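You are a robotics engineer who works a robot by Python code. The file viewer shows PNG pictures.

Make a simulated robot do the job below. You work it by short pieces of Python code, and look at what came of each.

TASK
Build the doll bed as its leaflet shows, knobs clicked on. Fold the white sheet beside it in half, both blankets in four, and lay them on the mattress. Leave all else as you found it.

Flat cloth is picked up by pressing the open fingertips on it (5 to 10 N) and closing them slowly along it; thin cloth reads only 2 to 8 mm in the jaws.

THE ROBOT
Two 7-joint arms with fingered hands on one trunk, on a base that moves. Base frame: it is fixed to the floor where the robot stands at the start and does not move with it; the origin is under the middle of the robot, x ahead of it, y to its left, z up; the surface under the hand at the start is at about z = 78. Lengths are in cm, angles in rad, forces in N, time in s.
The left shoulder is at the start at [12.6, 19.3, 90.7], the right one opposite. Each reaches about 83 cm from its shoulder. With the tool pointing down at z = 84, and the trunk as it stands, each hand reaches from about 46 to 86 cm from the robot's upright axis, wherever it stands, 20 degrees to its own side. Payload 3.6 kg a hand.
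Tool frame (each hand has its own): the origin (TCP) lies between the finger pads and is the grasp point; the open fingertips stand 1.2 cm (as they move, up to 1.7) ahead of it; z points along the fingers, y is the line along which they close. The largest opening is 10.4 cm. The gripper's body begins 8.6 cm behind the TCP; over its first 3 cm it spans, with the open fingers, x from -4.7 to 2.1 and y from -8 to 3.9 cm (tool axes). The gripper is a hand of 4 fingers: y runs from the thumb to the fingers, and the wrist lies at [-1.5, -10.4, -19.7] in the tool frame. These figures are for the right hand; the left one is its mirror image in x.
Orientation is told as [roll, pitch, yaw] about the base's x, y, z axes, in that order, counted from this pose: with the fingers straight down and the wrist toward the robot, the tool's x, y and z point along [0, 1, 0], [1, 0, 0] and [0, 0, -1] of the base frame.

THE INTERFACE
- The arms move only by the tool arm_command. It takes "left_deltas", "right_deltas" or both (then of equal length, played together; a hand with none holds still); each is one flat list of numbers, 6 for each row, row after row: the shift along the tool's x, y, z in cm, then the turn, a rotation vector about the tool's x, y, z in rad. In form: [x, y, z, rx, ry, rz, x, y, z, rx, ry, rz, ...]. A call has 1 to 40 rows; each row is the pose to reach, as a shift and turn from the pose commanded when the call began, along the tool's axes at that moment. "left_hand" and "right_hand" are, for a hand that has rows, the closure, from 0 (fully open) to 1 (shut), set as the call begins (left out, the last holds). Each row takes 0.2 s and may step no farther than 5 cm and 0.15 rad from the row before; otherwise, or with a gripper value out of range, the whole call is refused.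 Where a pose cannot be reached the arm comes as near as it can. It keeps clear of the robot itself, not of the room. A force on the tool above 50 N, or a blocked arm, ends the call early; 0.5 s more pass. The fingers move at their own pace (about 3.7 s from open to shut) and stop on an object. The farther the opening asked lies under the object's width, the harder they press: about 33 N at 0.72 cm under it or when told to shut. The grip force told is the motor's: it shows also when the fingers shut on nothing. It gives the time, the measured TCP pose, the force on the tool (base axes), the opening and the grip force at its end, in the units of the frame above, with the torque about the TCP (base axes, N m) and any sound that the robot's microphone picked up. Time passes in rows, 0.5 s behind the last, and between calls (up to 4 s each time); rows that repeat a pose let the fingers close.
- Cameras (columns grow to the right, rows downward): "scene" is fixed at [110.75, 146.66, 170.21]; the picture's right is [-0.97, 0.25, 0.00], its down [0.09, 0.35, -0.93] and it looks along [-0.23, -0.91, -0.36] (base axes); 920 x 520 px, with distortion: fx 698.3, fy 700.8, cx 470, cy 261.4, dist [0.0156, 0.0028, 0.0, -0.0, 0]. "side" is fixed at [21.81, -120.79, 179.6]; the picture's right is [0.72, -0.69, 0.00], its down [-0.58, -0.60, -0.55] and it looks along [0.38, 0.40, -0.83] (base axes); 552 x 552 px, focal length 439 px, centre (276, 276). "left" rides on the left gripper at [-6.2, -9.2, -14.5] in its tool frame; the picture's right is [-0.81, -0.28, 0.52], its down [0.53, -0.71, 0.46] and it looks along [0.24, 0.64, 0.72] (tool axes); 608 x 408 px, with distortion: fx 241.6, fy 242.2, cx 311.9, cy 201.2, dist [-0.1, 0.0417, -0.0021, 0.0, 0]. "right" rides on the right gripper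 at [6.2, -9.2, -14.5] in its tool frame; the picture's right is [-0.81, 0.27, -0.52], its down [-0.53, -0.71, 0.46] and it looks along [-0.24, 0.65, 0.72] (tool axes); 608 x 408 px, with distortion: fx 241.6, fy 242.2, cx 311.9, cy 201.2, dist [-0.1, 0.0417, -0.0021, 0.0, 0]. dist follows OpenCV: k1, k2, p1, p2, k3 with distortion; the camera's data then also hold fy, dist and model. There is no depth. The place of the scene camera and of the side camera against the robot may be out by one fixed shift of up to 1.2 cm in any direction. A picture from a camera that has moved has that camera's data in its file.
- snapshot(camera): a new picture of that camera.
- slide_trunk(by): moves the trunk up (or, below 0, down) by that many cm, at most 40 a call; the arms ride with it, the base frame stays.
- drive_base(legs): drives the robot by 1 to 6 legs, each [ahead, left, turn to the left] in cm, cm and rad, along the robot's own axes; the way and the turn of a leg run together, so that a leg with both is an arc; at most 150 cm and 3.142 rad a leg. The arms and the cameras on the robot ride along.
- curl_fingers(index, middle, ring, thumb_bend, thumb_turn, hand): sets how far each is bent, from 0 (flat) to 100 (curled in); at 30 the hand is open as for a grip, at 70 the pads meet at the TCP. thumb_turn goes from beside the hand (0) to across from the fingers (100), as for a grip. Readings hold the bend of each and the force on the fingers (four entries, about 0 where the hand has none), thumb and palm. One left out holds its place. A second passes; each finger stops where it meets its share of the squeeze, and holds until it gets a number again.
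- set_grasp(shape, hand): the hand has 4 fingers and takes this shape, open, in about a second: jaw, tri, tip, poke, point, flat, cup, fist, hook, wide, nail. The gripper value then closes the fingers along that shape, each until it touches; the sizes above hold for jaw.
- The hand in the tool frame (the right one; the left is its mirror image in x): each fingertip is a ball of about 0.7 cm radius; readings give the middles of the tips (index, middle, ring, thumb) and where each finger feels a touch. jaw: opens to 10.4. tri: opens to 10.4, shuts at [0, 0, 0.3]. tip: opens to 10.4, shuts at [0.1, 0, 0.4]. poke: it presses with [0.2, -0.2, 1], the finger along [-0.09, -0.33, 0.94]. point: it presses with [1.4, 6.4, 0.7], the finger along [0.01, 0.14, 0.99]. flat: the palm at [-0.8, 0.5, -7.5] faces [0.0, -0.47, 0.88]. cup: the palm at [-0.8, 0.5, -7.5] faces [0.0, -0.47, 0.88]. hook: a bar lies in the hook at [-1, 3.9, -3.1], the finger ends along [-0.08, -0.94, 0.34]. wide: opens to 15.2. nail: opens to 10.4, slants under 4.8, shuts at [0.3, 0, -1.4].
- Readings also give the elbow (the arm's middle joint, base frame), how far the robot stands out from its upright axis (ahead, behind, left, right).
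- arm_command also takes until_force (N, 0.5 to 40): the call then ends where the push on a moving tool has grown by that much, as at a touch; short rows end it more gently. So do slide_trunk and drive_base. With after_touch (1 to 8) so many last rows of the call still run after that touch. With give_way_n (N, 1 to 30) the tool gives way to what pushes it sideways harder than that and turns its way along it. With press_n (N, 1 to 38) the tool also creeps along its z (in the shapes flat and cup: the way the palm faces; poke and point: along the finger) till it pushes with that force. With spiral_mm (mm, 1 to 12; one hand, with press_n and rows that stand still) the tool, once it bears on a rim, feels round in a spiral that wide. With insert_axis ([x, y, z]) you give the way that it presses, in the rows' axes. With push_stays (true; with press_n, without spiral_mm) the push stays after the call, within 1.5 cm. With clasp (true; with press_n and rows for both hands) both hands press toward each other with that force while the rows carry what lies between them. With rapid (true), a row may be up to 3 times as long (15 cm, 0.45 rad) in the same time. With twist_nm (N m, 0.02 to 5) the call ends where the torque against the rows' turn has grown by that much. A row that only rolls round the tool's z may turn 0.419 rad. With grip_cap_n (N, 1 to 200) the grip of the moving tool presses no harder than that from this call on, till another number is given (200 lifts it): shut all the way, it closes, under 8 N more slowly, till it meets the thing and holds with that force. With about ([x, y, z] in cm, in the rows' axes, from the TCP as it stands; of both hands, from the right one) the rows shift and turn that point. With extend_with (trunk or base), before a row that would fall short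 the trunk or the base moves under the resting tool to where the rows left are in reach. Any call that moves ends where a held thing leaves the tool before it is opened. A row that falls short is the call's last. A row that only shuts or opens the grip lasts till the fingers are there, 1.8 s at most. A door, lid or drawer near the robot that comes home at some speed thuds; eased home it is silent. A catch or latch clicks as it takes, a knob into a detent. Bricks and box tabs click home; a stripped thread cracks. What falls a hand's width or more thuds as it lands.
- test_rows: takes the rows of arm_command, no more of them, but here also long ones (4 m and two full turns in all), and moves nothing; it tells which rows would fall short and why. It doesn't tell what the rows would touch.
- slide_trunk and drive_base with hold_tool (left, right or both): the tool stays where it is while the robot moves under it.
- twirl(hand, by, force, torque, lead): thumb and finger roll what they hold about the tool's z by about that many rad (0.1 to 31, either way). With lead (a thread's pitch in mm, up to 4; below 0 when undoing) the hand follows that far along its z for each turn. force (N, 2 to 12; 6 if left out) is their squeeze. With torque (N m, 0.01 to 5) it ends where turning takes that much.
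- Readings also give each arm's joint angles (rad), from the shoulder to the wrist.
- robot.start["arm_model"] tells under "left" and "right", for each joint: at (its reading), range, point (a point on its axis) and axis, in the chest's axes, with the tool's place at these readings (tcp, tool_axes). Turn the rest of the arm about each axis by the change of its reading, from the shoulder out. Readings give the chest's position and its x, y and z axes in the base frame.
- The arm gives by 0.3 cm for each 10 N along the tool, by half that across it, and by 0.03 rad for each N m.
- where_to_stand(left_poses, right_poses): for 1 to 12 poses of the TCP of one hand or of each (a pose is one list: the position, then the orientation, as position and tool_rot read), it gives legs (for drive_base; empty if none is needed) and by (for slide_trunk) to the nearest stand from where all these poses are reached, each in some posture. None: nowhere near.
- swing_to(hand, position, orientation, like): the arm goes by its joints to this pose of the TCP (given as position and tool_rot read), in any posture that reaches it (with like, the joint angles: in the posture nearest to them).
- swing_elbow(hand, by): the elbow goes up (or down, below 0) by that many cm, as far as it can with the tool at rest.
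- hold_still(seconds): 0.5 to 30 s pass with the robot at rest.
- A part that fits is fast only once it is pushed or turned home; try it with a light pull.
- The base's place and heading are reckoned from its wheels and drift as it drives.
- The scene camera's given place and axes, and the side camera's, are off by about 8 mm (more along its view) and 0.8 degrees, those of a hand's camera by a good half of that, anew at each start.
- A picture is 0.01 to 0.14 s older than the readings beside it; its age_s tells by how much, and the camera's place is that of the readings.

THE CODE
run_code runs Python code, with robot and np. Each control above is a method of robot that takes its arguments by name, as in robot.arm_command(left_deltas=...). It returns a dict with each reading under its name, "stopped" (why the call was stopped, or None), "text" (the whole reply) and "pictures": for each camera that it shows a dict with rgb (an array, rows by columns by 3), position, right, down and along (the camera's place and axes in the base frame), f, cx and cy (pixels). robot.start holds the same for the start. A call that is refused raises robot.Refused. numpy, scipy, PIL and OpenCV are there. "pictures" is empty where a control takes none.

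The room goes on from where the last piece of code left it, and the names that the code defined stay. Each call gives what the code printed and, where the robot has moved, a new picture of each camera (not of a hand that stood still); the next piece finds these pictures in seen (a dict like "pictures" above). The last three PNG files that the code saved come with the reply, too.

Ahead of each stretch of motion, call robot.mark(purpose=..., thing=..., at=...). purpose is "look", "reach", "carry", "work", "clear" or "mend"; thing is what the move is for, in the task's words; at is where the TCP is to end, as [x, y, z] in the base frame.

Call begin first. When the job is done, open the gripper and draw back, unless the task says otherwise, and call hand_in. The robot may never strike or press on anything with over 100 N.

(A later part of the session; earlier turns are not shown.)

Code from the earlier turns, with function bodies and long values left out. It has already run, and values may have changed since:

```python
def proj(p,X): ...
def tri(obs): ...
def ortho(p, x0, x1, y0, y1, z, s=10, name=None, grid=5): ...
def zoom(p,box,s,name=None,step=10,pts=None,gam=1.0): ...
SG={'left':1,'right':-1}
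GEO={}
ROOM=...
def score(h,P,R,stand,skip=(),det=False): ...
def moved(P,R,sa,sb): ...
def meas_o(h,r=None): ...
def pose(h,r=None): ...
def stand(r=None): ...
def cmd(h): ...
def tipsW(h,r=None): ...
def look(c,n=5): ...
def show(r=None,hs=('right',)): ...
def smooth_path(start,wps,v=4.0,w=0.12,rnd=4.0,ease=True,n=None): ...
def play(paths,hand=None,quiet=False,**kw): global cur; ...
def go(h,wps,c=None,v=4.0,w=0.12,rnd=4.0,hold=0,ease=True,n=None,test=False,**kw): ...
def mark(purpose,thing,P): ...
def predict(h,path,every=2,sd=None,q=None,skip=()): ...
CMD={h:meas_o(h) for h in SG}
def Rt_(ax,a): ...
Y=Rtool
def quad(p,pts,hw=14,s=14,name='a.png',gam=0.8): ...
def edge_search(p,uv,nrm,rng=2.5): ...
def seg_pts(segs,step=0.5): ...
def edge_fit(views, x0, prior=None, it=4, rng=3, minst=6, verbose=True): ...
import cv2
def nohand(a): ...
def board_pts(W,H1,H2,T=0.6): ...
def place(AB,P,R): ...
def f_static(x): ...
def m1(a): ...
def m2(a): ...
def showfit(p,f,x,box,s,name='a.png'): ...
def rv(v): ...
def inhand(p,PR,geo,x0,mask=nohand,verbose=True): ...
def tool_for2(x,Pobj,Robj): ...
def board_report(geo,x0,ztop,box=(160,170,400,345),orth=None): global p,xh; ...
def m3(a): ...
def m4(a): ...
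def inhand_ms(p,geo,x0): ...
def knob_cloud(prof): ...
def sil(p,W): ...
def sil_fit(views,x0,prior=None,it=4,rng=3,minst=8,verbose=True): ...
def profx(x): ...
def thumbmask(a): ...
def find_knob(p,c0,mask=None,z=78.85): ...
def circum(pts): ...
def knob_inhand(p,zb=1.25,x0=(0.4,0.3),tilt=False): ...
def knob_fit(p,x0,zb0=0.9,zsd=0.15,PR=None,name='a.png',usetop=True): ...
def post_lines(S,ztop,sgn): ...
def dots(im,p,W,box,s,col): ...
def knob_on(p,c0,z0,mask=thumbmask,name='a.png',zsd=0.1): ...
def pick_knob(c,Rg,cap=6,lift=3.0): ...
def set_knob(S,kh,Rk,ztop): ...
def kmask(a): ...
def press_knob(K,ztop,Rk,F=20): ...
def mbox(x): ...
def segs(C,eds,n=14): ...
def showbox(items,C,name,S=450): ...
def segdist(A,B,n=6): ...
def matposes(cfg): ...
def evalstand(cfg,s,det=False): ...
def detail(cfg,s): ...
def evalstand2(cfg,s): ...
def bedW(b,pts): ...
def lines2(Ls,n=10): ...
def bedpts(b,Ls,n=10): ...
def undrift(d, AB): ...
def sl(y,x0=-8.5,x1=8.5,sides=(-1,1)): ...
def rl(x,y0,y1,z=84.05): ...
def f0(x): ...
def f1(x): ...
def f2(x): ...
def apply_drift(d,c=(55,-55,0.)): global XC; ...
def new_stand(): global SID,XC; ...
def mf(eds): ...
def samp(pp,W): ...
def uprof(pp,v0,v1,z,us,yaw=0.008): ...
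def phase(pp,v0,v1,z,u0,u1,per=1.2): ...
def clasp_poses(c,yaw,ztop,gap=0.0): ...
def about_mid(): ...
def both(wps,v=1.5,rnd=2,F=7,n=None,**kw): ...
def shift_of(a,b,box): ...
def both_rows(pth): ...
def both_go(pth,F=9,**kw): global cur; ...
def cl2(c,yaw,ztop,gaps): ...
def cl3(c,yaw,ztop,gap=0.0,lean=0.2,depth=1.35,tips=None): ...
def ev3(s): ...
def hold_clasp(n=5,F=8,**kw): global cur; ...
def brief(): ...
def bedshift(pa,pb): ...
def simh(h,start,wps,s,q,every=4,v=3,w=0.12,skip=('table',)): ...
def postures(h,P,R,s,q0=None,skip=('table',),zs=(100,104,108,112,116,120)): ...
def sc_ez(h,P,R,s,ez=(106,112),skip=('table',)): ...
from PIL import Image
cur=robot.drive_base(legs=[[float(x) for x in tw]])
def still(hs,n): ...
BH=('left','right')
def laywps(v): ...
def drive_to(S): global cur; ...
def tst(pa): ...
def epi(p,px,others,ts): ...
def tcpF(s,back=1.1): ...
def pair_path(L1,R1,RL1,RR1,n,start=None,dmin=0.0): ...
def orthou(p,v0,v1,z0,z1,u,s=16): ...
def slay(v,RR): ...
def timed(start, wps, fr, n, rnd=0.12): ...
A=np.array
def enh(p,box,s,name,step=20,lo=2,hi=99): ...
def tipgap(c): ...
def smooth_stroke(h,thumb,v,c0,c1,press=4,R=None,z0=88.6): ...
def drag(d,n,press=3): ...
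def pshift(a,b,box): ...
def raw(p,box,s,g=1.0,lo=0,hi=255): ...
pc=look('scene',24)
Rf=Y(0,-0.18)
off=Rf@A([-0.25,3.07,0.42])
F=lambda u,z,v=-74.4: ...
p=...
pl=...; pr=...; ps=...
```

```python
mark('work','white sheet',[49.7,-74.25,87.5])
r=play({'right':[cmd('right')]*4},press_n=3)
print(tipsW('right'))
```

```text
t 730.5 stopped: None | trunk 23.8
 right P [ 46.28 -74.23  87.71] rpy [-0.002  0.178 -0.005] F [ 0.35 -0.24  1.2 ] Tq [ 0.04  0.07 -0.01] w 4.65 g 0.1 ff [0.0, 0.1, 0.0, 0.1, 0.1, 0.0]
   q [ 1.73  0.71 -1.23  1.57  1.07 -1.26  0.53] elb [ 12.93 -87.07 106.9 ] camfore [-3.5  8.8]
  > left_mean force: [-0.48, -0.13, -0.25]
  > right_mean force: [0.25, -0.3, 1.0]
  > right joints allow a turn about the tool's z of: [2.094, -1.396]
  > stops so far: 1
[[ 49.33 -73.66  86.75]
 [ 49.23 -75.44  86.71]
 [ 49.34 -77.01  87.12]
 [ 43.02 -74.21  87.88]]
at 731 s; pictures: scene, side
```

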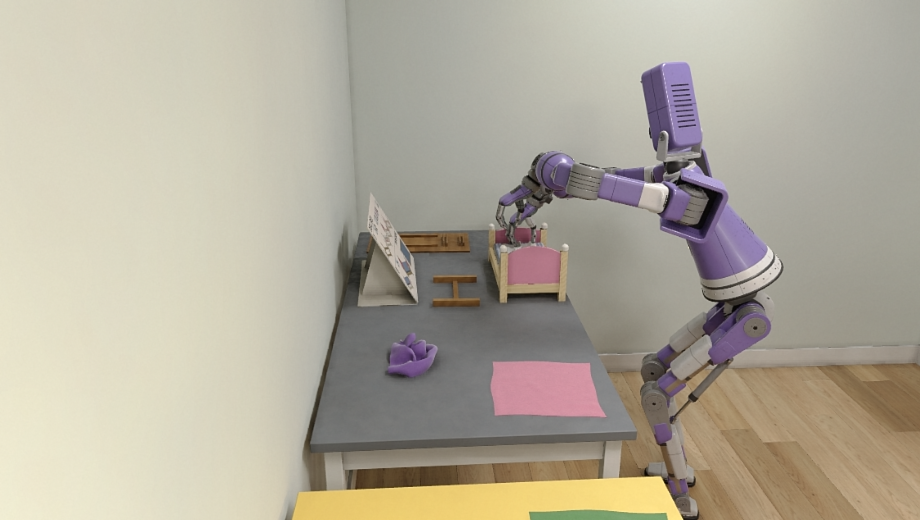

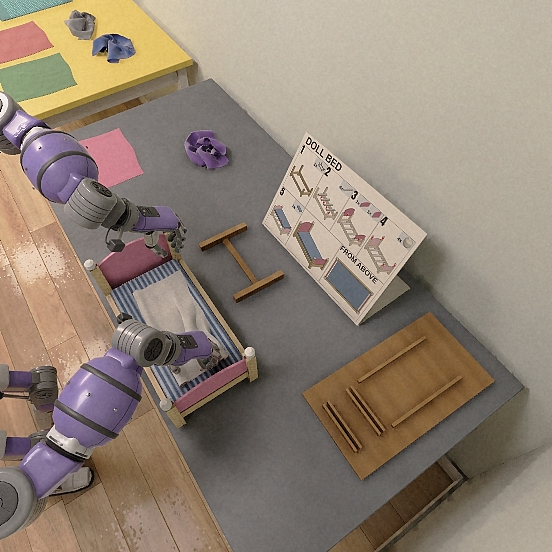

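```python
P,R=cmd('right')
pa=[(P,R)]*4+[(P+A([3.4,0,0.])*k/8,R) for k in range(1,9)]
r=play({'right':pa},press_n=2.8)
print(tipsW('right'))
p=look('right',2); q=look('left',2)
Image.fromarray(np.vstack([raw(p,(100,60,500,400),2),raw(q,(100,60,500,400),2)])).save('a.png')
```

```text
t 733.4 stopped: None | trunk 23.8
 right P [ 49.61 -74.24  87.61] rpy [-0.002  0.176 -0.005] F [-1.89 -0.23  4.8 ] Tq [ 0.03 -0.04 -0.01] w 4.62 g 0.0 ff [0.1, 0.1, 0.1, 0.1, 0.0, 0.0]
   q [ 1.75  0.6  -1.23  1.4   1.07 -1.24  0.45] elb [ 15.53 -85.01 106.9 ] camfore [-3.  9.]
  > right joints allow a turn about the tool's z of: [1.745, -1.047]
  > stops so far: 1
[[ 52.67 -73.66  86.66]
 [ 52.53 -75.29  86.67]
 [ 52.68 -77.02  87.03]
 [ 46.36 -74.21  87.77]]
at 734 s; pictures: scene, right, side, a.png
```

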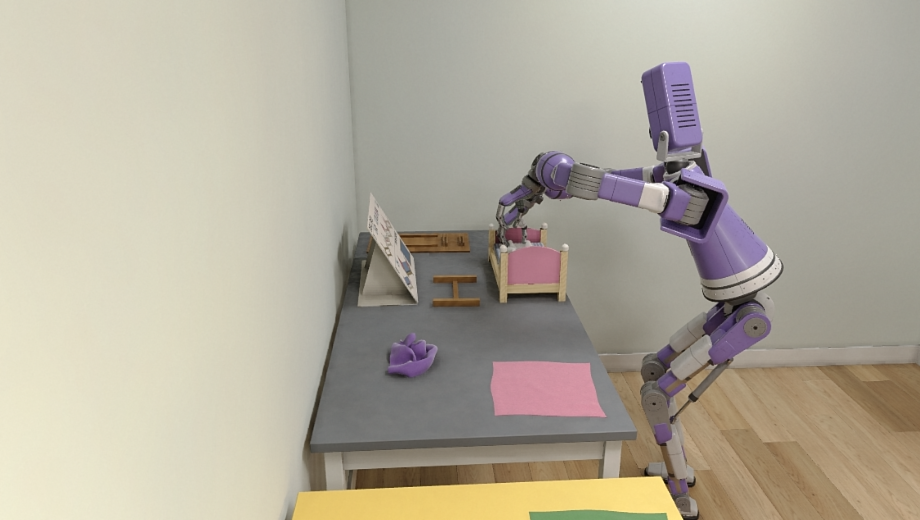

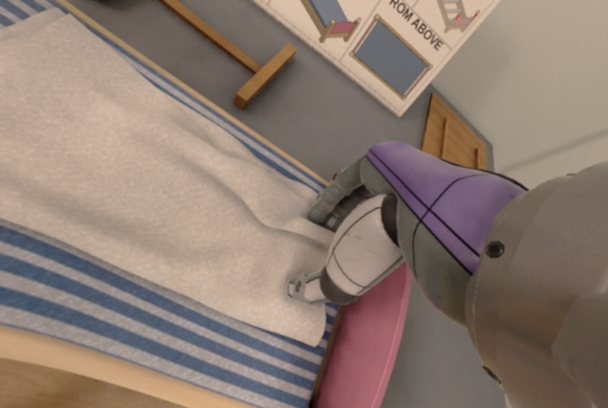

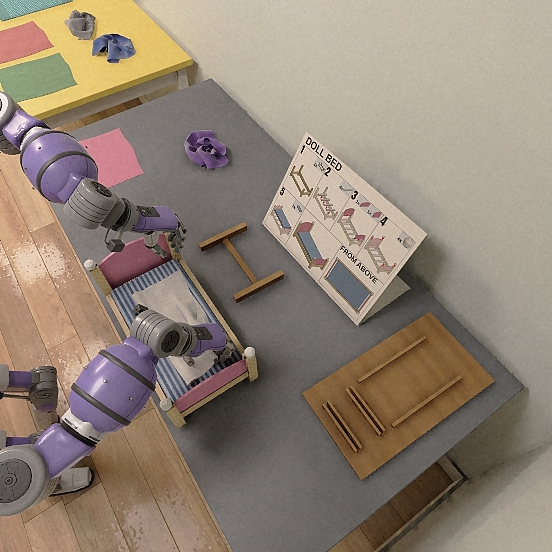

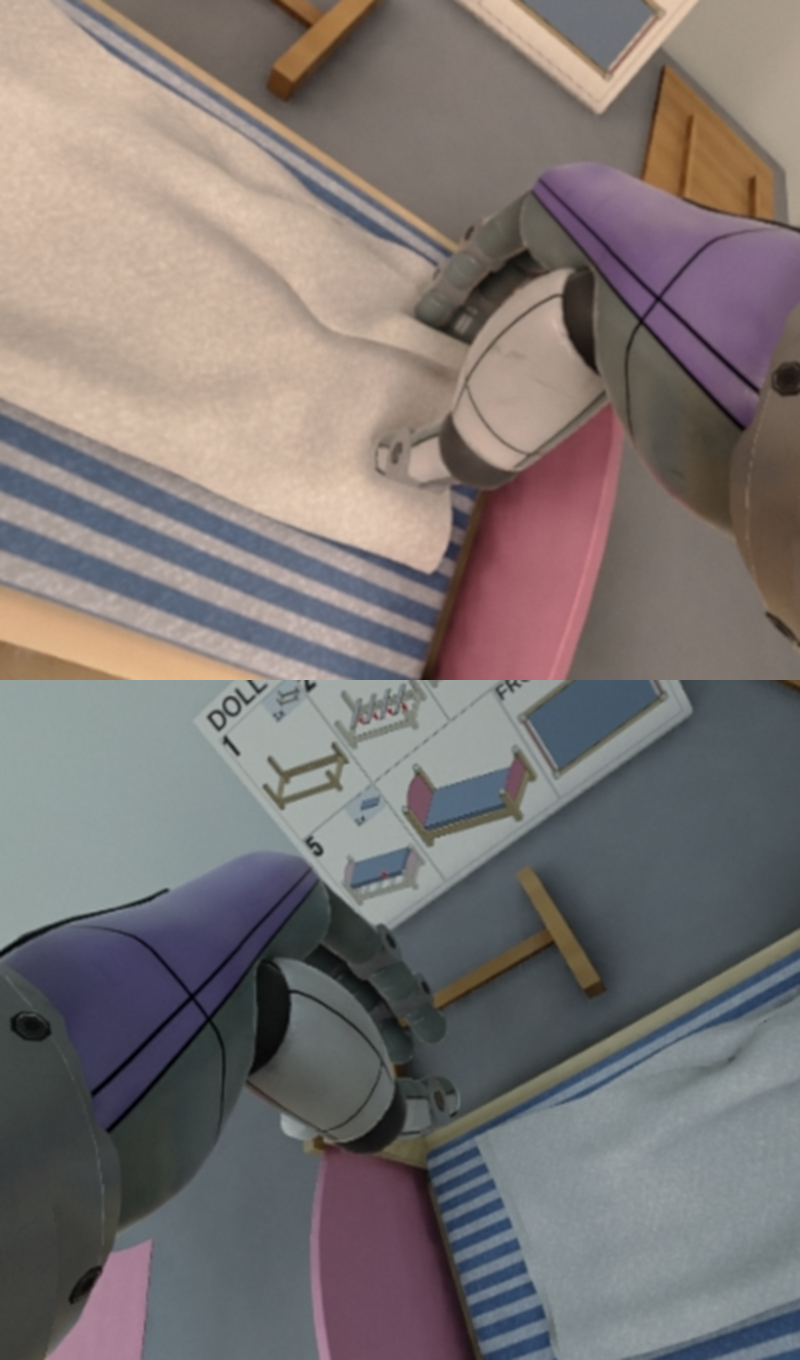

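```python
p=look('right',4); s=look('side',5)
pts=proj(p,A([[54.4,-76.6,85.9],[54.4,-70,85.9],[52,-70,86],[50,-70,86],[48,-70,86],[46,-70,86]]))
print(pts)
zoom(p,(200,130,380,350),5,'a.png',20,pts)
enh(s,(120,270,270,420),6,'b.png',20)
```

```text
[[342.54 219.56]
 [284.74 181.21]
 [273.16 202.16]
 [262.12 221.98]
 [250.03 243.79]
 [236.81 267.77]]
at 734 s; pictures: a.png, b.png
```

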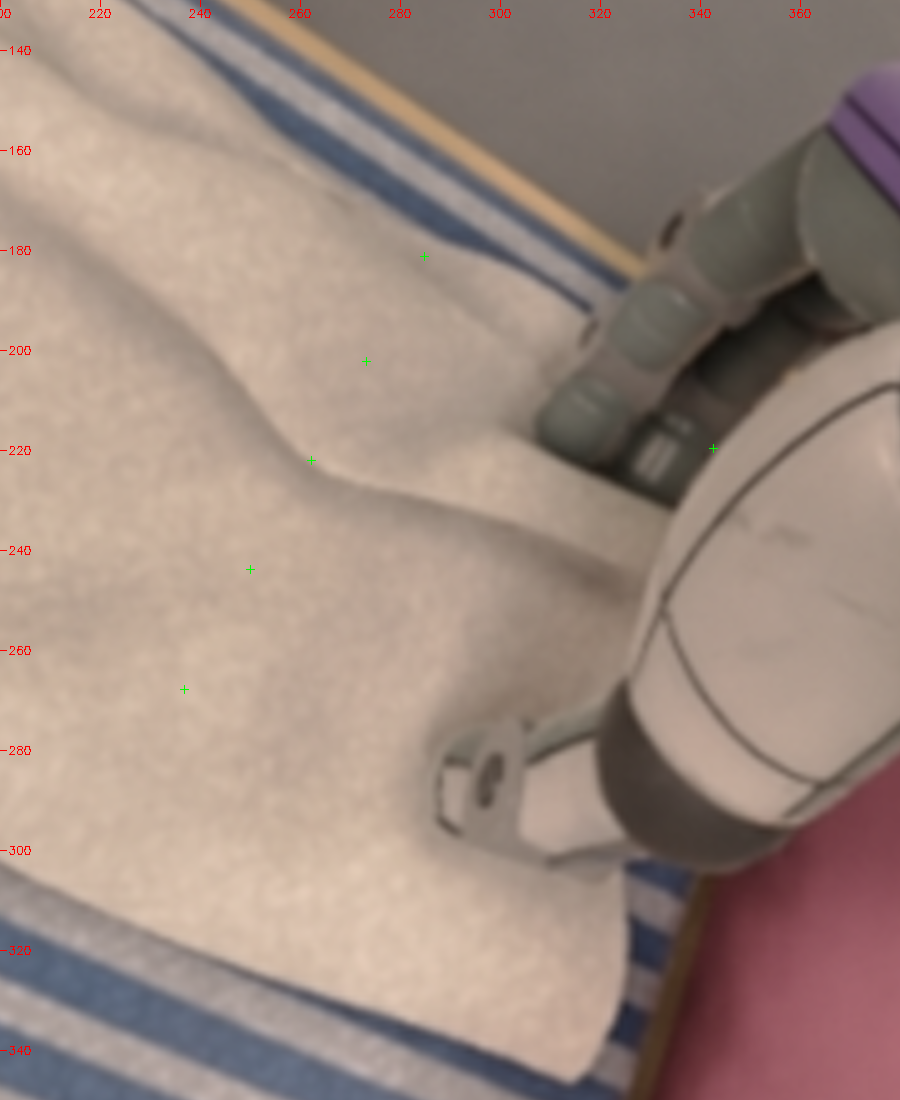

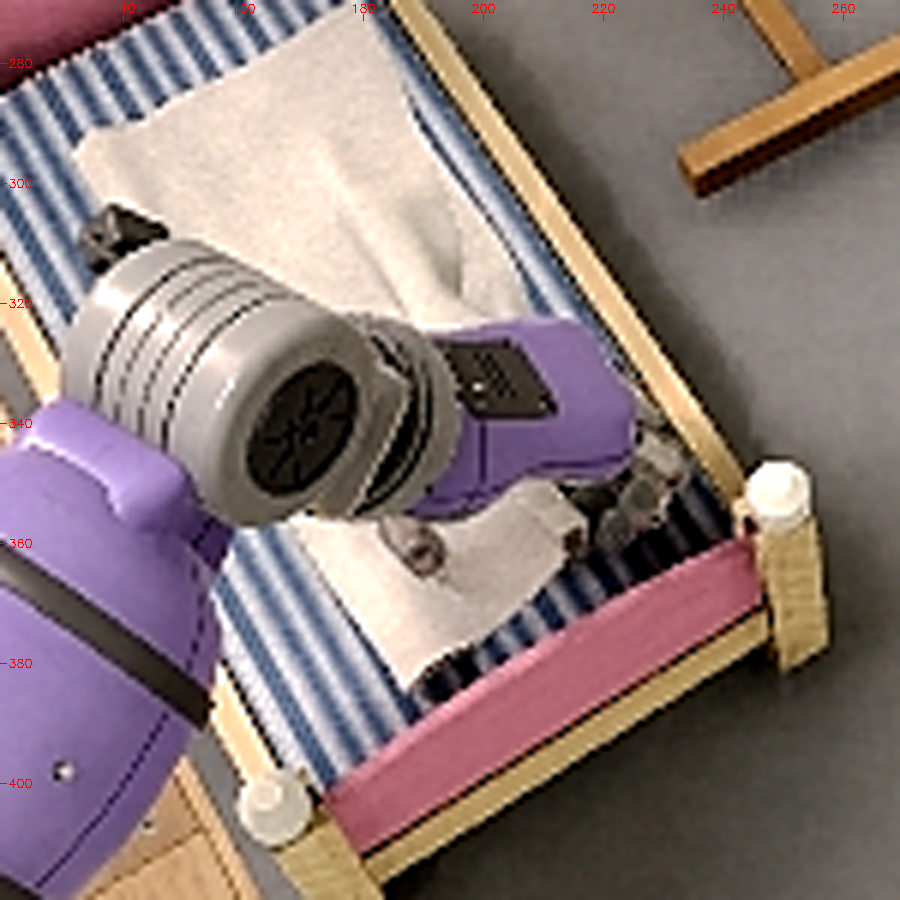

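```python
CMD['right']=meas_o('right')
P,R=cmd('right')
mark('clear','white sheet',[48,-72,100])
r=go('right',[(P+A([0.3,0,3.0]),R),(A([49,-73.5,99.]),Y(0,-0.1))],v=2.5,rnd=2)
look('right',1)
p=look('right',4); s=look('side',5)
a=ortho(p,38,60,-82,-44,86.0,s=22); b=ortho(s,38,60,-82,-44,86.0,s=22)
Image.fromarray(np.vstack([a,b])).save('a.png')
enh(s,(120,270,270,420),6,'b.png',20)
```

```text
t 735.6 stopped: None | trunk 23.9
 right P [ 49.05 -73.48  98.81] rpy [-0.002  0.099  0.002] F [ 0.43 -0.13  0.6 ] Tq [ 0.01  0.11 -0.02] w 4.65 g 0.0 ff [0.0, 0.0, 0.0, 0.0, 0.1, 0.1]
   q [ 1.91  0.65 -1.15  1.53  1.14 -1.4   0.5 ] elb [ 15.23 -86.28 111.4 ] camfore [-2.7  9.1]
  > right joints allow a turn about the tool's z of: [0.873, -1.396]
  > stops so far: 1
at 736 s; pictures: scene, right, side, a.png, b.png
```

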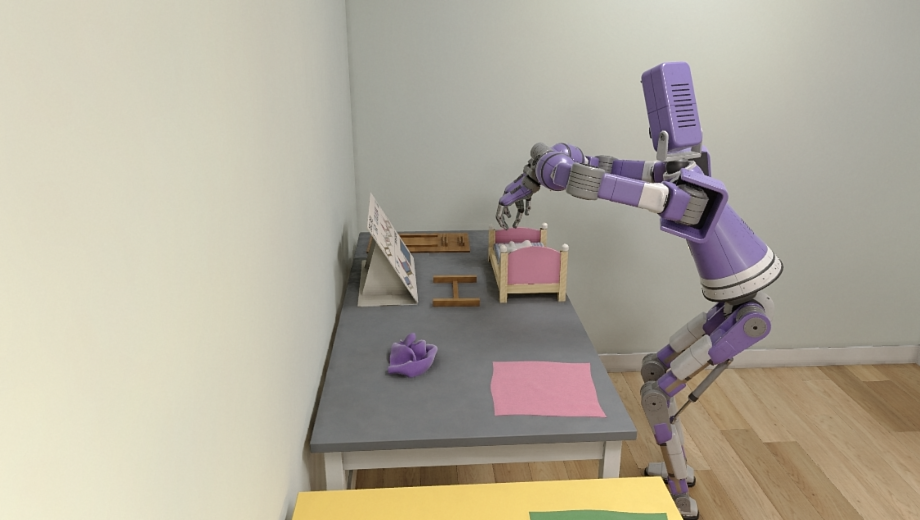

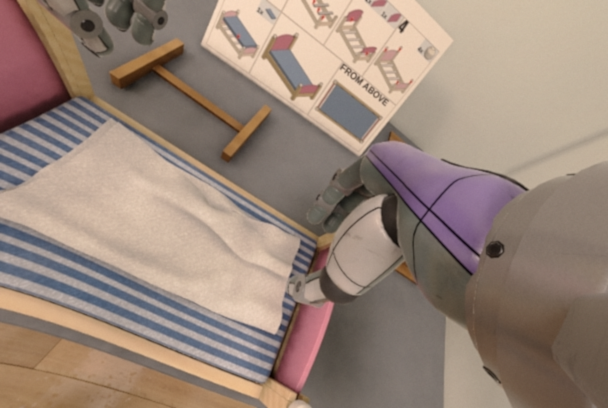

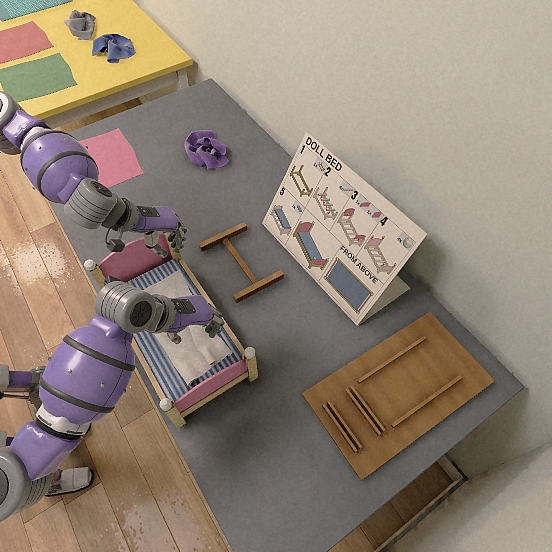

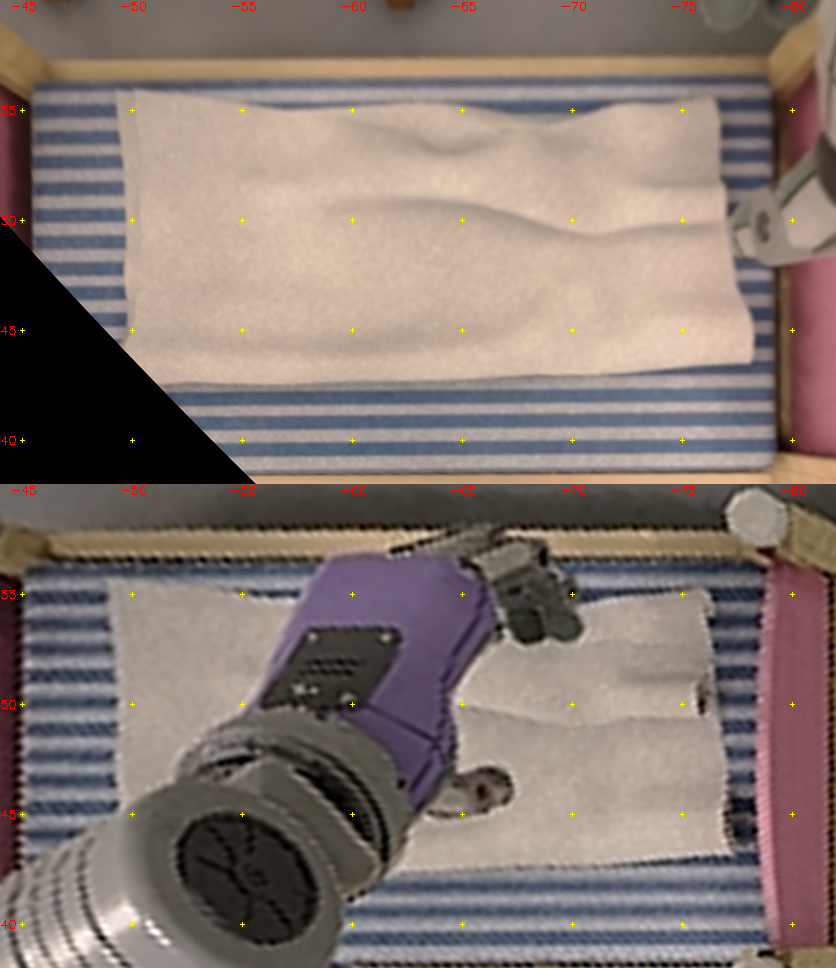

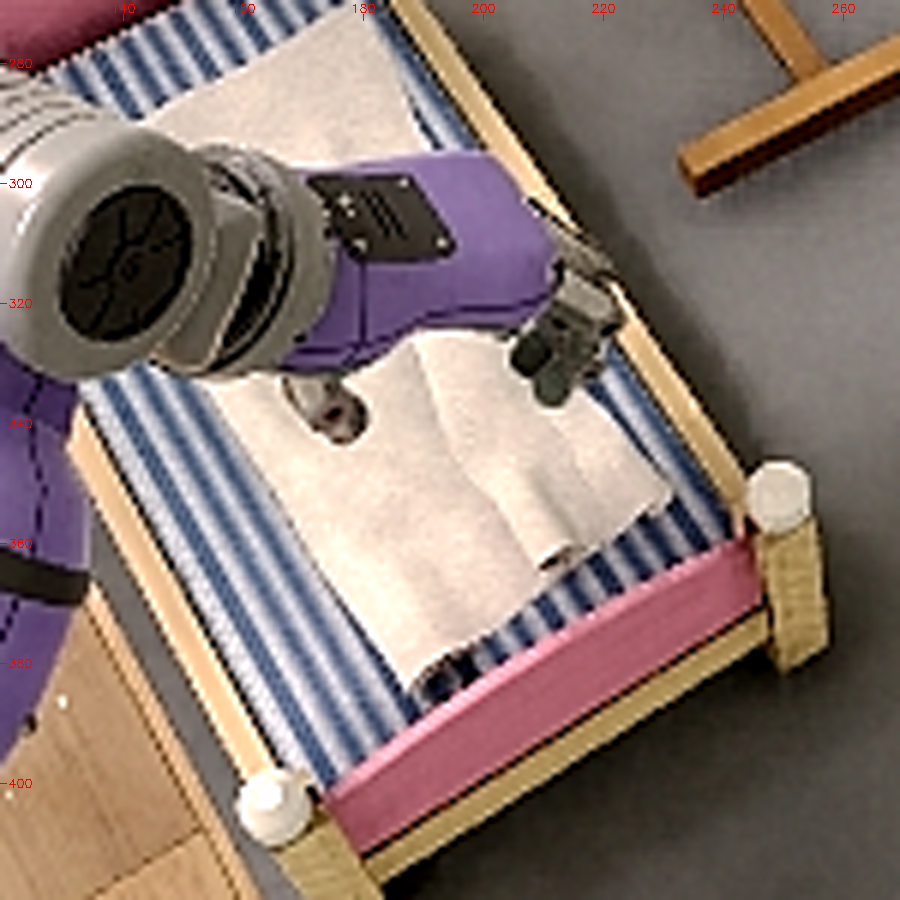

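```python
p=look('right',8); s=look('side',10)
enh(p,(190,170,320,300),7,'a.png',20,lo=20,hi=99.5)
enh(s,(185,325,245,385),14,'b.png',10,lo=20,hi=99.8)
```

```text
at 736 s; pictures: a.png, b.png
```

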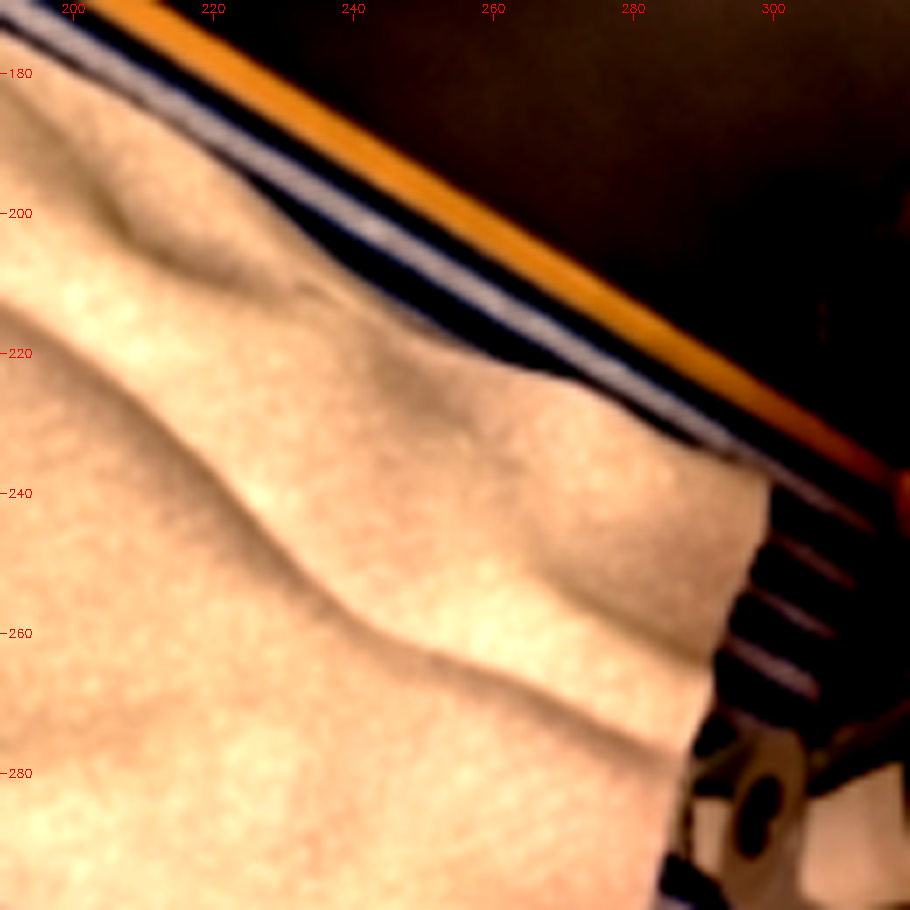

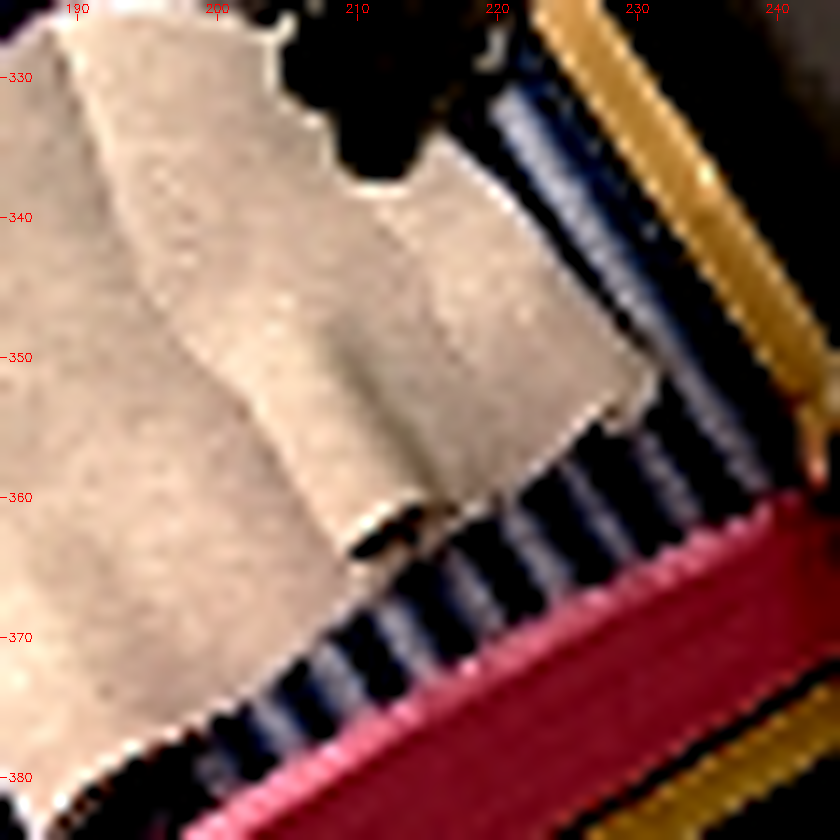

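```python
print(ROOM)
print(stand(), cur['stands out'], cur['trunk travel left (down, up)'], cur['chest position'])
```

```text
{'table': ([35.4, -119.6, 65], [109.3, 31, 77.4]), 'wall': ([-200, -200, 0], [200, -132.5, 300]), 'back': ([111.3, -200, 0], [200, 200, 300]), 'pFL': ([36.8, -44.6, 77], [38.6, -42.45, 97.0]), 'pBL': ([56.6, -44.6, 77], [58.4, -42.45, 97.0]), 'pFR': ([37, -82, 77], [39.7, -79.5, 93]), 'pBR': ([56, -82, 77], [58.8, -79.5, 93]), 'bed': ([37, -82, 77], [58.8, -42, 85.8]), 'mat': ([64, -64, 77], [80, -40, 80]), 'l1': ([85, -85, 77], [103, -42, 84]), 'l2': ([89, -85, 77], [103, -42, 91]), 'l3': ([93, -85, 77], [103, -42, 98]), 'l4': ([97, -85, 77], [103, -42, 104.3]), 'hbd': ([39, -43.8, 77], [56.5, -43.2, 95.5]), 'fbd': ([38, -81.2, 77], [57.5, -80.2, 91.2]), 'hbd2': ([43, -43.8, 77], [52.5, -43.2, 96.7])}
(np.float64(-6.006593104319359), np.float64(-41.6654757390394), np.float64(-0.30170151885436547), 23.86999999999999) [69.0, 26.0, 36.0, 44.0] [-38.3, 15.3] [-8.55, -43.25, 115.91]
at 736 s; pictures: none, as the robot has not moved
```

```python
s=look('side',8); c=look('scene',8)
a=ortho(c,30,100,-25,35,78.2,s=10); b=ortho(s,30,100,-25,35,78.2,s=10)
Image.fromarray(np.hstack([a,b])).save('a.png')
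Image.fromarray(np.hstack([raw(c,(375,320,450,390),8,g=0.7)[:560],raw(s,(172,115,242,185),8,g=0.7)])).save('b.png')
```

```text
at 736 s; pictures: a.png, b.png
```

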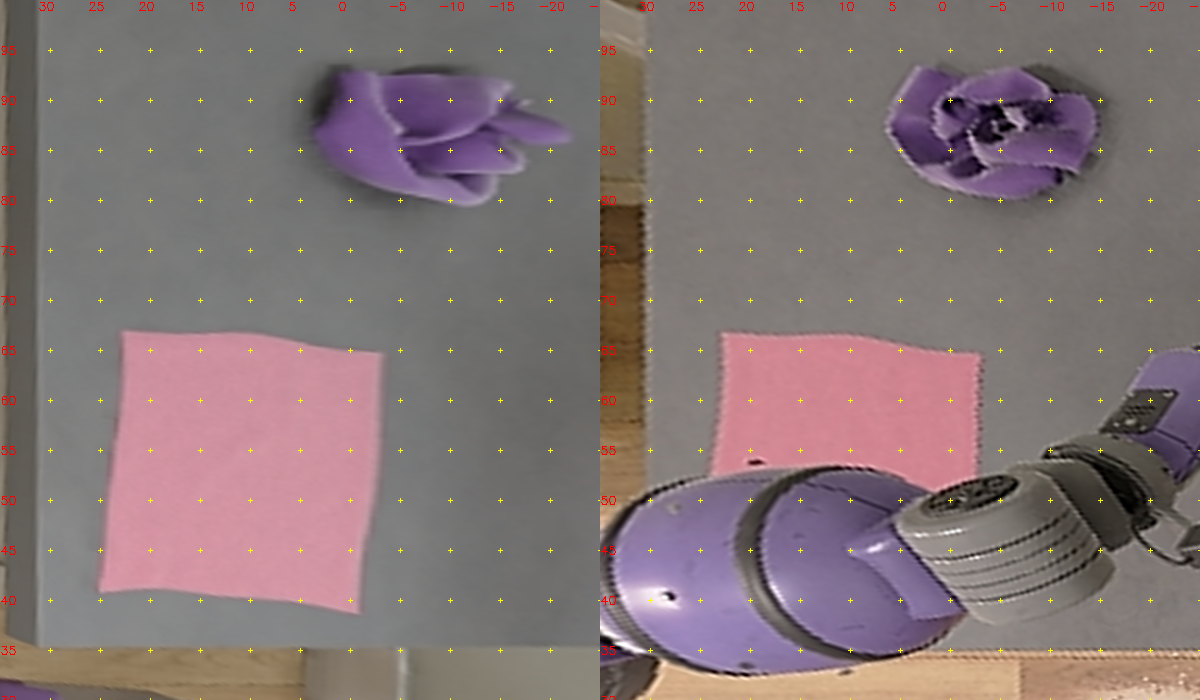

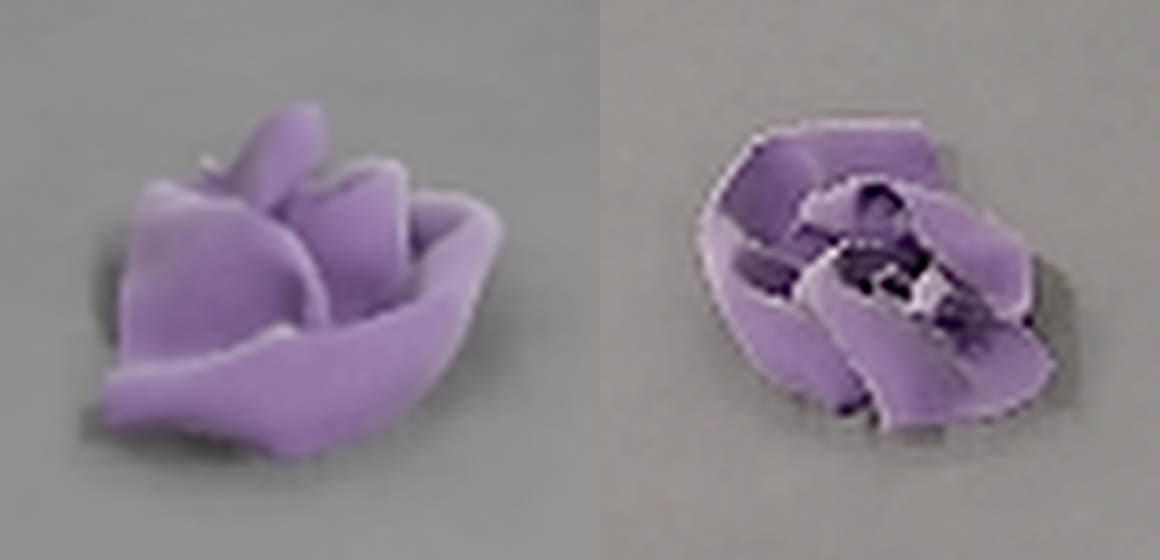

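```python
import itertools,time
t0=time.time()
ang=-0.099
near=A([44.2,11.95,79.2]); far=A([61.5,10.25,79.2])
res=[]
for var in (0,1):
  for su in (-12,-6,0):
    for sv in (-4,4,12,20):
      for hd in (-0.3,0,0.3):
        for tz in (14,22):
            S=(su,sv,hd,tz)
            PL,PR=(near,far) if var==0 else (far,near)
            a=score('left',PL,Y(-np.pi/2+ang),S,skip=('table',)); 
            if a<1: continue
            b=score('right',PR,Y(np.pi/2+ang),S,skip=('table',))
            res.append((min(a,b),var,S,a,b))
res.sort(key=lambda x:-x[0])
for r_ in res[:20]: print(np.round(r_[0],1),r_[1:3],np.round(r_[3:],1))
print(time.time()-t0)
```

```text
9.2 (0, (0, -4, 0.3, 14)) [10.4  9.2]
9.0 (1, (0, 20, -0.3, 14)) [10.1  9. ]
9.0 (1, (0, 20, -0.3, 22)) [9.2 9. ]
8.6 (0, (0, -4, 0.3, 22)) [10.   8.6]
8.4 (0, (0, 20, 0, 22)) [8.4 9. ]
8.4 (0, (0, 4, 0.3, 14)) [ 8.4 11.8]
8.4 (0, (0, 20, 0, 14)) [8.4 9.9]
8.3 (0, (0, 4, 0.3, 22)) [ 8.3 11. ]
8.2 (1, (0, 4, 0, 14)) [8.2 8.8]
8.0 (0, (0, 12, 0, 14)) [8.7 8. ]
7.3 (0, (0, 12, 0, 22)) [10.9  7.3]
7.3 (1, (-6, 20, -0.3, 14)) [7.3 7.5]
7.2 (0, (-6, -4, 0.3, 14)) [8.4 7.2]
7.0 (1, (0, 12, -0.3, 22)) [11.5  7. ]
6.8 (1, (0, 12, -0.3, 14)) [12.5  6.8]
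6.7 (0, (-6, 4, 0.3, 14)) [ 6.7 10. ]
6.5 (0, (0, 12, 0.3, 22)) [ 6.5 13. ]
6.3 (0, (-6, 4, 0.3, 22)) [6.6 6.3]
6.2 (0, (0, 12, 0.3, 14)) [ 6.2 14. ]
6.1 (1, (0, -4, 0, 14)) [9.8 6.1]
0.1708991527557373
at 736 s; pictures: none, as the robot has not moved
```

```python
qL=np.array(cur['left_joint angles']); qR=np.array(cur['right_joint angles'])
print(qL,qR, GEO['left']['rng'].T, GEO['right']['rng'].T)
for var,S in ((0,(-3,4,0.1,20)),(1,(-3,10,-0.15,20))):
    print('var',var,S)
    PL,PR=(near,far) if var==0 else (far,near)
    for h,P,q0 in (('left',PL,qL),('right',PR,qR)):
        R=Y(-SG[h]*np.pi/2+ang)
        st=moved(*pose(h),stand(),S)
        dv=-8
        q=simh(h,st,[(P+A([0,0,8]),R),(P,R),(P+A([-4,4,16]),R),(P+A([-8,dv,1]),Y(-SG[h]*np.pi/2))],S,q0,every=5)
    for h in BH:
        for ln in (1.0,1.3,1.55):
            print(h,'lean',ln,np.round(score(h,[33.8,8,78.3],Y(0,ln),S,skip=('table',)),1))
```

```text
[ 2.37  0.43 -1.78  1.61  1.18 -1.42  1.53] [ 1.91  0.65 -1.15  1.53  1.14 -1.4   0.5 ] [[-1.15 -0.4  -2.57  0.03 -2.86 -2.01 -3.  ]
 [ 2.97  2.57  2.57  2.51  2.86  2.01  3.  ]] [[-1.15 -0.4  -2.57  0.03 -2.86 -2.01 -3.  ]
 [ 2.97  2.57  2.57  2.51  2.86  2.01  3.  ]]
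var 0 (-3, 4, 0.1, 20)
0 [56.39 15.99 99.9 ] [ 2.45  0.47 -1.73  1.66  1.22 -1.41  1.41] elb [ 29.52  38.24 119.81] room 50.8 self 8.9 dq 0.12 cam [-8.   5.1]
5 [52.75 14.78 96.11] [ 2.35  0.66 -1.7   1.85  1.25 -1.1   0.91] elb [ 27.13  43.28 116.45] room 53.3 self 10.8 dq 0.12 cam [-6.6  6.8]
10 [49.11 13.58 92.32] [ 2.16  0.75 -1.58  1.86  1.5  -0.94  0.16] elb [ 25.89  45.42 111.75] room 56.9 self 11.7 dq 0.17 cam [-2.2  9.2]
15 [45.48 12.37 88.53] [ 2.05  0.71 -1.55  1.75  1.87 -1.01 -0.63] elb [ 26.64  44.51 108.95] room 55.4 self 11.3 dq 0.15 cam [2.6 9.1]
20 [43.85 12.3  80.61] [ 1.88  0.67 -1.56  1.67  1.87 -1.01 -0.93] elb [ 26.76  43.41 104.47] room 54.4 self 11.1 dq 0.02 cam [3.7 8.7]
25 [40.4  15.75 94.4 ] [ 2.04  0.83 -1.36  1.88  1.99 -1.25 -0.76] elb [ 23.91  47.32 109.58] room 58.7 self 12.7 dq 0.05 cam [5.  8.1]
30 [37.39  7.53 84.67] [ 1.87  0.68 -1.48  2.01  1.63 -1.   -0.47] elb [ 26.39  43.86 104.52] room 49.8 self 11.3 dq 0.09 cam [1.8 9.3]
32 [36.2   3.95 80.2 ] [ 1.79  0.59 -1.54  1.99  1.44 -0.92 -0.34] elb [ 27.43  41.38 101.76] room 46.2 self 10.4 dq 0.09 cam [0.6 9.4]
0 [60.27 -2.2  97.52] [ 1.99  0.63 -1.13  1.52  1.22 -1.4   0.39] elb [ 35.02 -28.   108.58] room 12.6 self 10.5 dq 0.11 cam [-1.8  9.3]
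5 [61.04  5.57 91.08] [ 1.89  0.44 -1.12  1.23  1.44 -1.23 -0.32] elb [ 36.66 -22.28 105.11] room 15.7 self 8.5 dq 0.16 cam [2.6 9.1]
10 [61.5  10.25 81.28] [ 1.79  0.19 -1.1   0.78  1.57 -1.19 -0.96] elb [ 36.85 -14.67 101.73] room 22.2 self 6.1 dq 0.05 cam [5.2 7.9]
15 [58.48 13.27 91.26] [ 1.9   0.24 -1.1   1.06  1.55 -1.29 -0.66] elb [ 37.67 -16.05 105.25] room 21.7 self 6.1 dq 0.06 cam [4.8 8.1]
20 [55.32  7.71 87.02] [ 1.75  0.43 -1.06  1.32  1.55 -1.29 -0.69] elb [ 35.68 -22.37 101.47] room 14.6 self 8.8 dq 0.06 cam [4.9 8.1]
23 [53.5   2.25 80.2 ] [ 1.59  0.57 -1.04  1.4   1.56 -1.24 -0.85] elb [ 32.7  -26.55  98.  ] room 10.5 self 10.5 dq 0.06 cam [5.2 7.9]
left lean 1.0 6.3
left lean 1.3 7.0
left lean 1.55 5.7
right lean 1.0 5.1
right lean 1.3 4.5
right lean 1.55 3.4
var 1 (-3, 10, -0.15, 20)
0 [58.48  7.19 99.8 ] [ 2.45  0.47 -1.74  1.62  1.23 -1.39  1.39] elb [ 37.02  35.02 119.78] room 44.5 self 8.9 dq 0.14 cam [-8.   5.1]
5 [59.51  8.23 95.51] [ 2.36  0.62 -1.76  1.62  1.35 -0.99  0.72] elb [ 36.33  39.57 116.56] room 49.9 self 10.4 dq 0.16 cam [-5.6  7.6]
10 [60.54  9.27 91.22] [ 2.17  0.63 -1.63  1.36  1.79 -0.91 -0.31] elb [ 36.83  39.65 111.81] room 47.2 self 10.3 dq 0.22 cam [0.4 9.5]
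15 [61.5  10.25 86.28] [ 2.02  0.43 -1.52  0.87  2.09 -1.24 -1.21] elb [ 38.42  33.84 107.91] room 41.8 self 8.1 dq 0.14 cam [5.9 7.4]
20 [59.74 12.01 86.25] [ 2.03  0.55 -1.54  1.04  2.09 -1.2  -1.16] elb [ 37.58  37.21 108.11] room 43.5 self 9.4 dq 0.09 cam [5.6 7.7]
25 [56.47 11.15 91.33] [ 2.1   0.65 -1.51  1.3   2.04 -1.18 -0.93] elb [ 36.64  40.13 110.28] room 47.1 self 10.5 dq 0.06 cam [5.1 8. ]
30 [53.5   2.25 80.2 ] [ 1.9   0.48 -1.56  1.33  1.81 -0.91 -0.73] elb [ 37.53  35.31 104.4 ] room 44.5 self 8.9 dq 0.05 cam [2.2 9.2]
0 [ 55.14 -10.86  97.76] [ 1.98  0.65 -1.11  1.6   1.21 -1.44  0.44] elb [ 25.49 -30.87 108.25] room 13.7 self 10.8 dq 0.07 cam [-2.1  9.2]
5 [49.71  0.47 92.51] [ 1.9   0.59 -1.22  1.75  1.38 -1.23  0.09] elb [ 26.47 -29.21 105.82] room 13.0 self 10.2 dq 0.08 cam [-0.4  9.5]
10 [44.27 11.81 87.27] [ 1.83  0.37 -1.32  1.69  1.54 -1.14 -0.39] elb [ 29.49 -23.04 102.88] room 15.6 self 7.8 dq 0.10 cam [2.3 9.2]
15 [42.61 13.54 85.56] [ 1.78  0.34 -1.32  1.73  1.46 -1.13 -0.33] elb [ 29.32 -22.14 101.13] room 16.0 self 7.7 dq 0.07 cam [2.  9.3]
20 [39.24 13.08 91.61] [ 1.85  0.37 -1.24  1.89  1.52 -1.23 -0.21] elb [ 29.56 -23.36 103.66] room 15.5 self 7.9 dq 0.06 cam [1.8 9.3]
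25 [36.2   3.95 80.2 ] [ 1.63  0.68 -1.34  1.99  1.5  -1.07 -0.54] elb [ 22.3  -30.99  99.08] room 12.6 self 11.6 dq 0.08 cam [2.7 9.1]
left lean 1.0 4.8
left lean 1.3 5.7
left lean 1.55 4.3
right lean 1.0 6.4
right lean 1.3 6.1
right lean 1.55 4.9
at 736 s; pictures: none, as the robot has not moved
```

```python
for h in BH: CMD[h]=meas_o(h)
S1=(-3.5,6,0.12,23.9)
mark('reach','pink blanket',[44.2,11.95,79.2])
tl=moved(A([49,17,104.]),Y(-0.55),S1,stand()); tr=moved(A([60.5,-2,104.]),Y(0.75),S1,stand())
print(tl[0],tr[0])
pl=timed(cmd('left'),[(cmd('left')[0]*0.7+tl[0]*0.3+A([0,0,2.]),Y(-0.3)),tl],[0.35,1],10)
pr=timed(cmd('right'),[(cmd('right')[0]*0.7+tr[0]*0.3+A([0,0,2.5]),Y(0.1)),tr],[0.35,1],10)
if tst({'left':pl,'right':pr}):
    play({'left':pl,'right':pr},{'left':0.6,'right':0.6})
    drive_to(S1)
```

```text
[ 46.4  -53.12 104.  ] [ 49.11 -75.16 104.  ]
Traceback (most recent call last):
  File "code327", line 9, in <module>
    play({'left':pl,'right':pr},{'left':0.6,'right':0.6})
    ~~~~^^^^^^^^^^^^^^^^^^^^^^^^^^^^^^^^^^^^^^^^^^^^^^^^^
  File "code29", line 74, in play
    if not quiet: show(hs=tuple(paths))
                  ~~~~^^^^^^^^^^^^^^^^^
  File "code29", line 34, in show
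    if k not in st and k not in('t',): s+='\n  > '+l
       ^^^^^^^^^^^
ValueError: The truth value of an array with more than one element is ambiguous. Use a.any() or a.all()
at 738 s; pictures: scene, right, left, side
```

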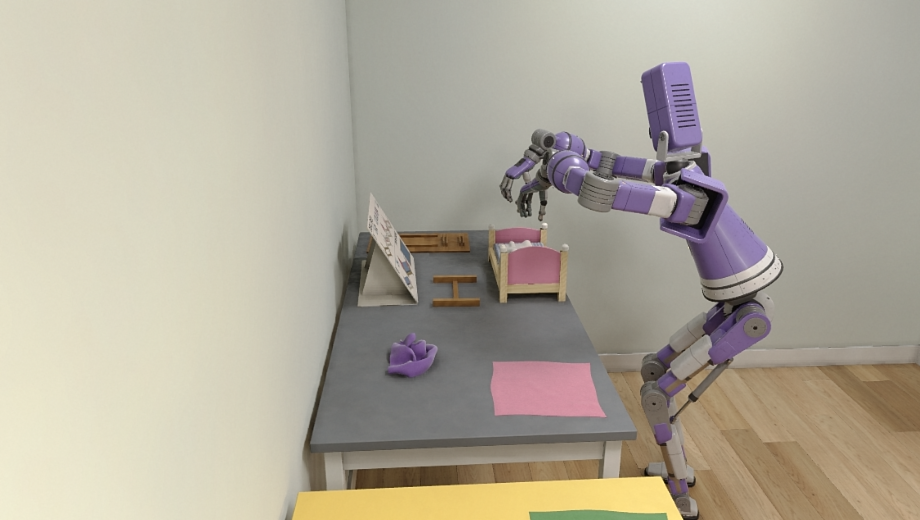

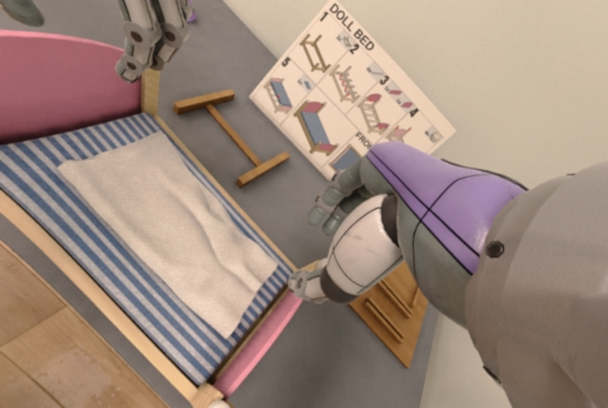

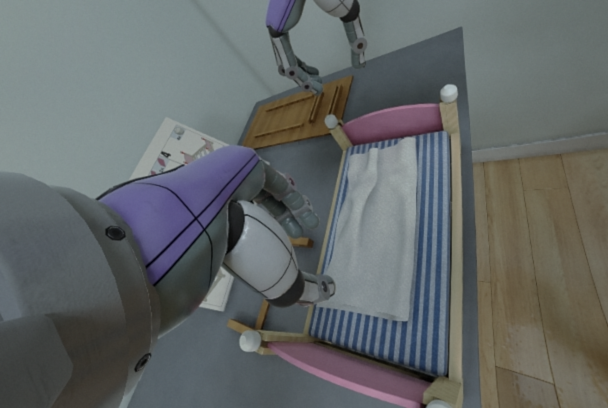

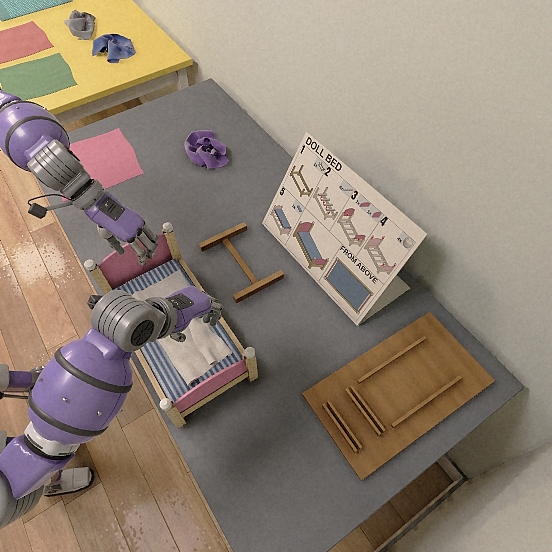

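```python
st=robot.start
show(hs=BH)
drive_to(S1)
pl=look('left',4); pr=look('right',4)
a=ortho(pl,30,75,-10,35,78.1,s=13); b=ortho(pr,30,75,-10,35,78.1,s=13)
Image.fromarray(np.hstack([a,b])).save('a.png')
```

```text
t 738.0 stopped: None | trunk 23.8
 left P [ 46.41 -53.18 104.11] rpy [ 0.     0.003 -0.977] F [-0.48 -0.18 -0.5 ] Tq [-0.02 -0.07  0.03] w 3.81 g 0.0 ff [0.1, 0.0, 0.0, 0.0, 0.0, 0.1]
   q [ 2.37  0.72 -1.64  1.87  1.49 -1.05  0.56] elb [ 35.7  -15.51 121.8 ] camfore [-4.4  8.4]
 right P [ 49.12 -75.15 104.  ] rpy [-0.004  0.     0.33 ] F [ 0.05 -0.3   1.3 ] Tq [0.   0.09 0.  ] w 4.17 g 0.1 ff [0.1, 0.0, 0.0, 0.0, 0.0, 0.0]
   q [ 1.94  0.7  -1.04  1.46  1.36 -1.34  0.06] elb [ 14.1  -87.38 112.6 ] camfore [0.5 9.5]
  > left joints allow a turn about the tool's z of: [2.094, -2.967]
  > right joints allow a turn about the tool's z of: [2.443, -1.047]
  > stops so far: 1
twist [-1.84 48.05  0.42]
t 742.9 stopped: None | trunk 23.8
 left P [ 48.6   19.14 104.09] rpy [ 0.     0.004 -0.525] F [-0.16 -0.23 -0.4 ] Tq [ 0.01 -0.04  0.02] w 3.81 g 0.2 ff [0.0, 0.1, 0.0, 0.0, 0.1, 0.1]
   q [ 2.37  0.72 -1.64  1.87  1.49 -1.05  0.56] elb [ 22.54  48.39 121.8 ] camfore [-4.5  8.4]
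 right P [ 60.59   0.56 103.97] rpy [-0.004  0.     0.779] F [0.06 0.21 0.6 ] Tq [-0.04  0.04 -0.02] w 4.17 g 0.0 ff [0.0, 0.1, 0.0, 0.0, 0.0, 0.0]
   q [ 1.94  0.7  -1.04  1.46  1.36 -1.34  0.06] elb [ 34.36 -25.67 112.6 ] camfore [0.5 9.5]
  > stops so far: 1
[-3.65  6.29  0.14 23.84]
at 743 s; pictures: scene, right, left, side, a.png
```

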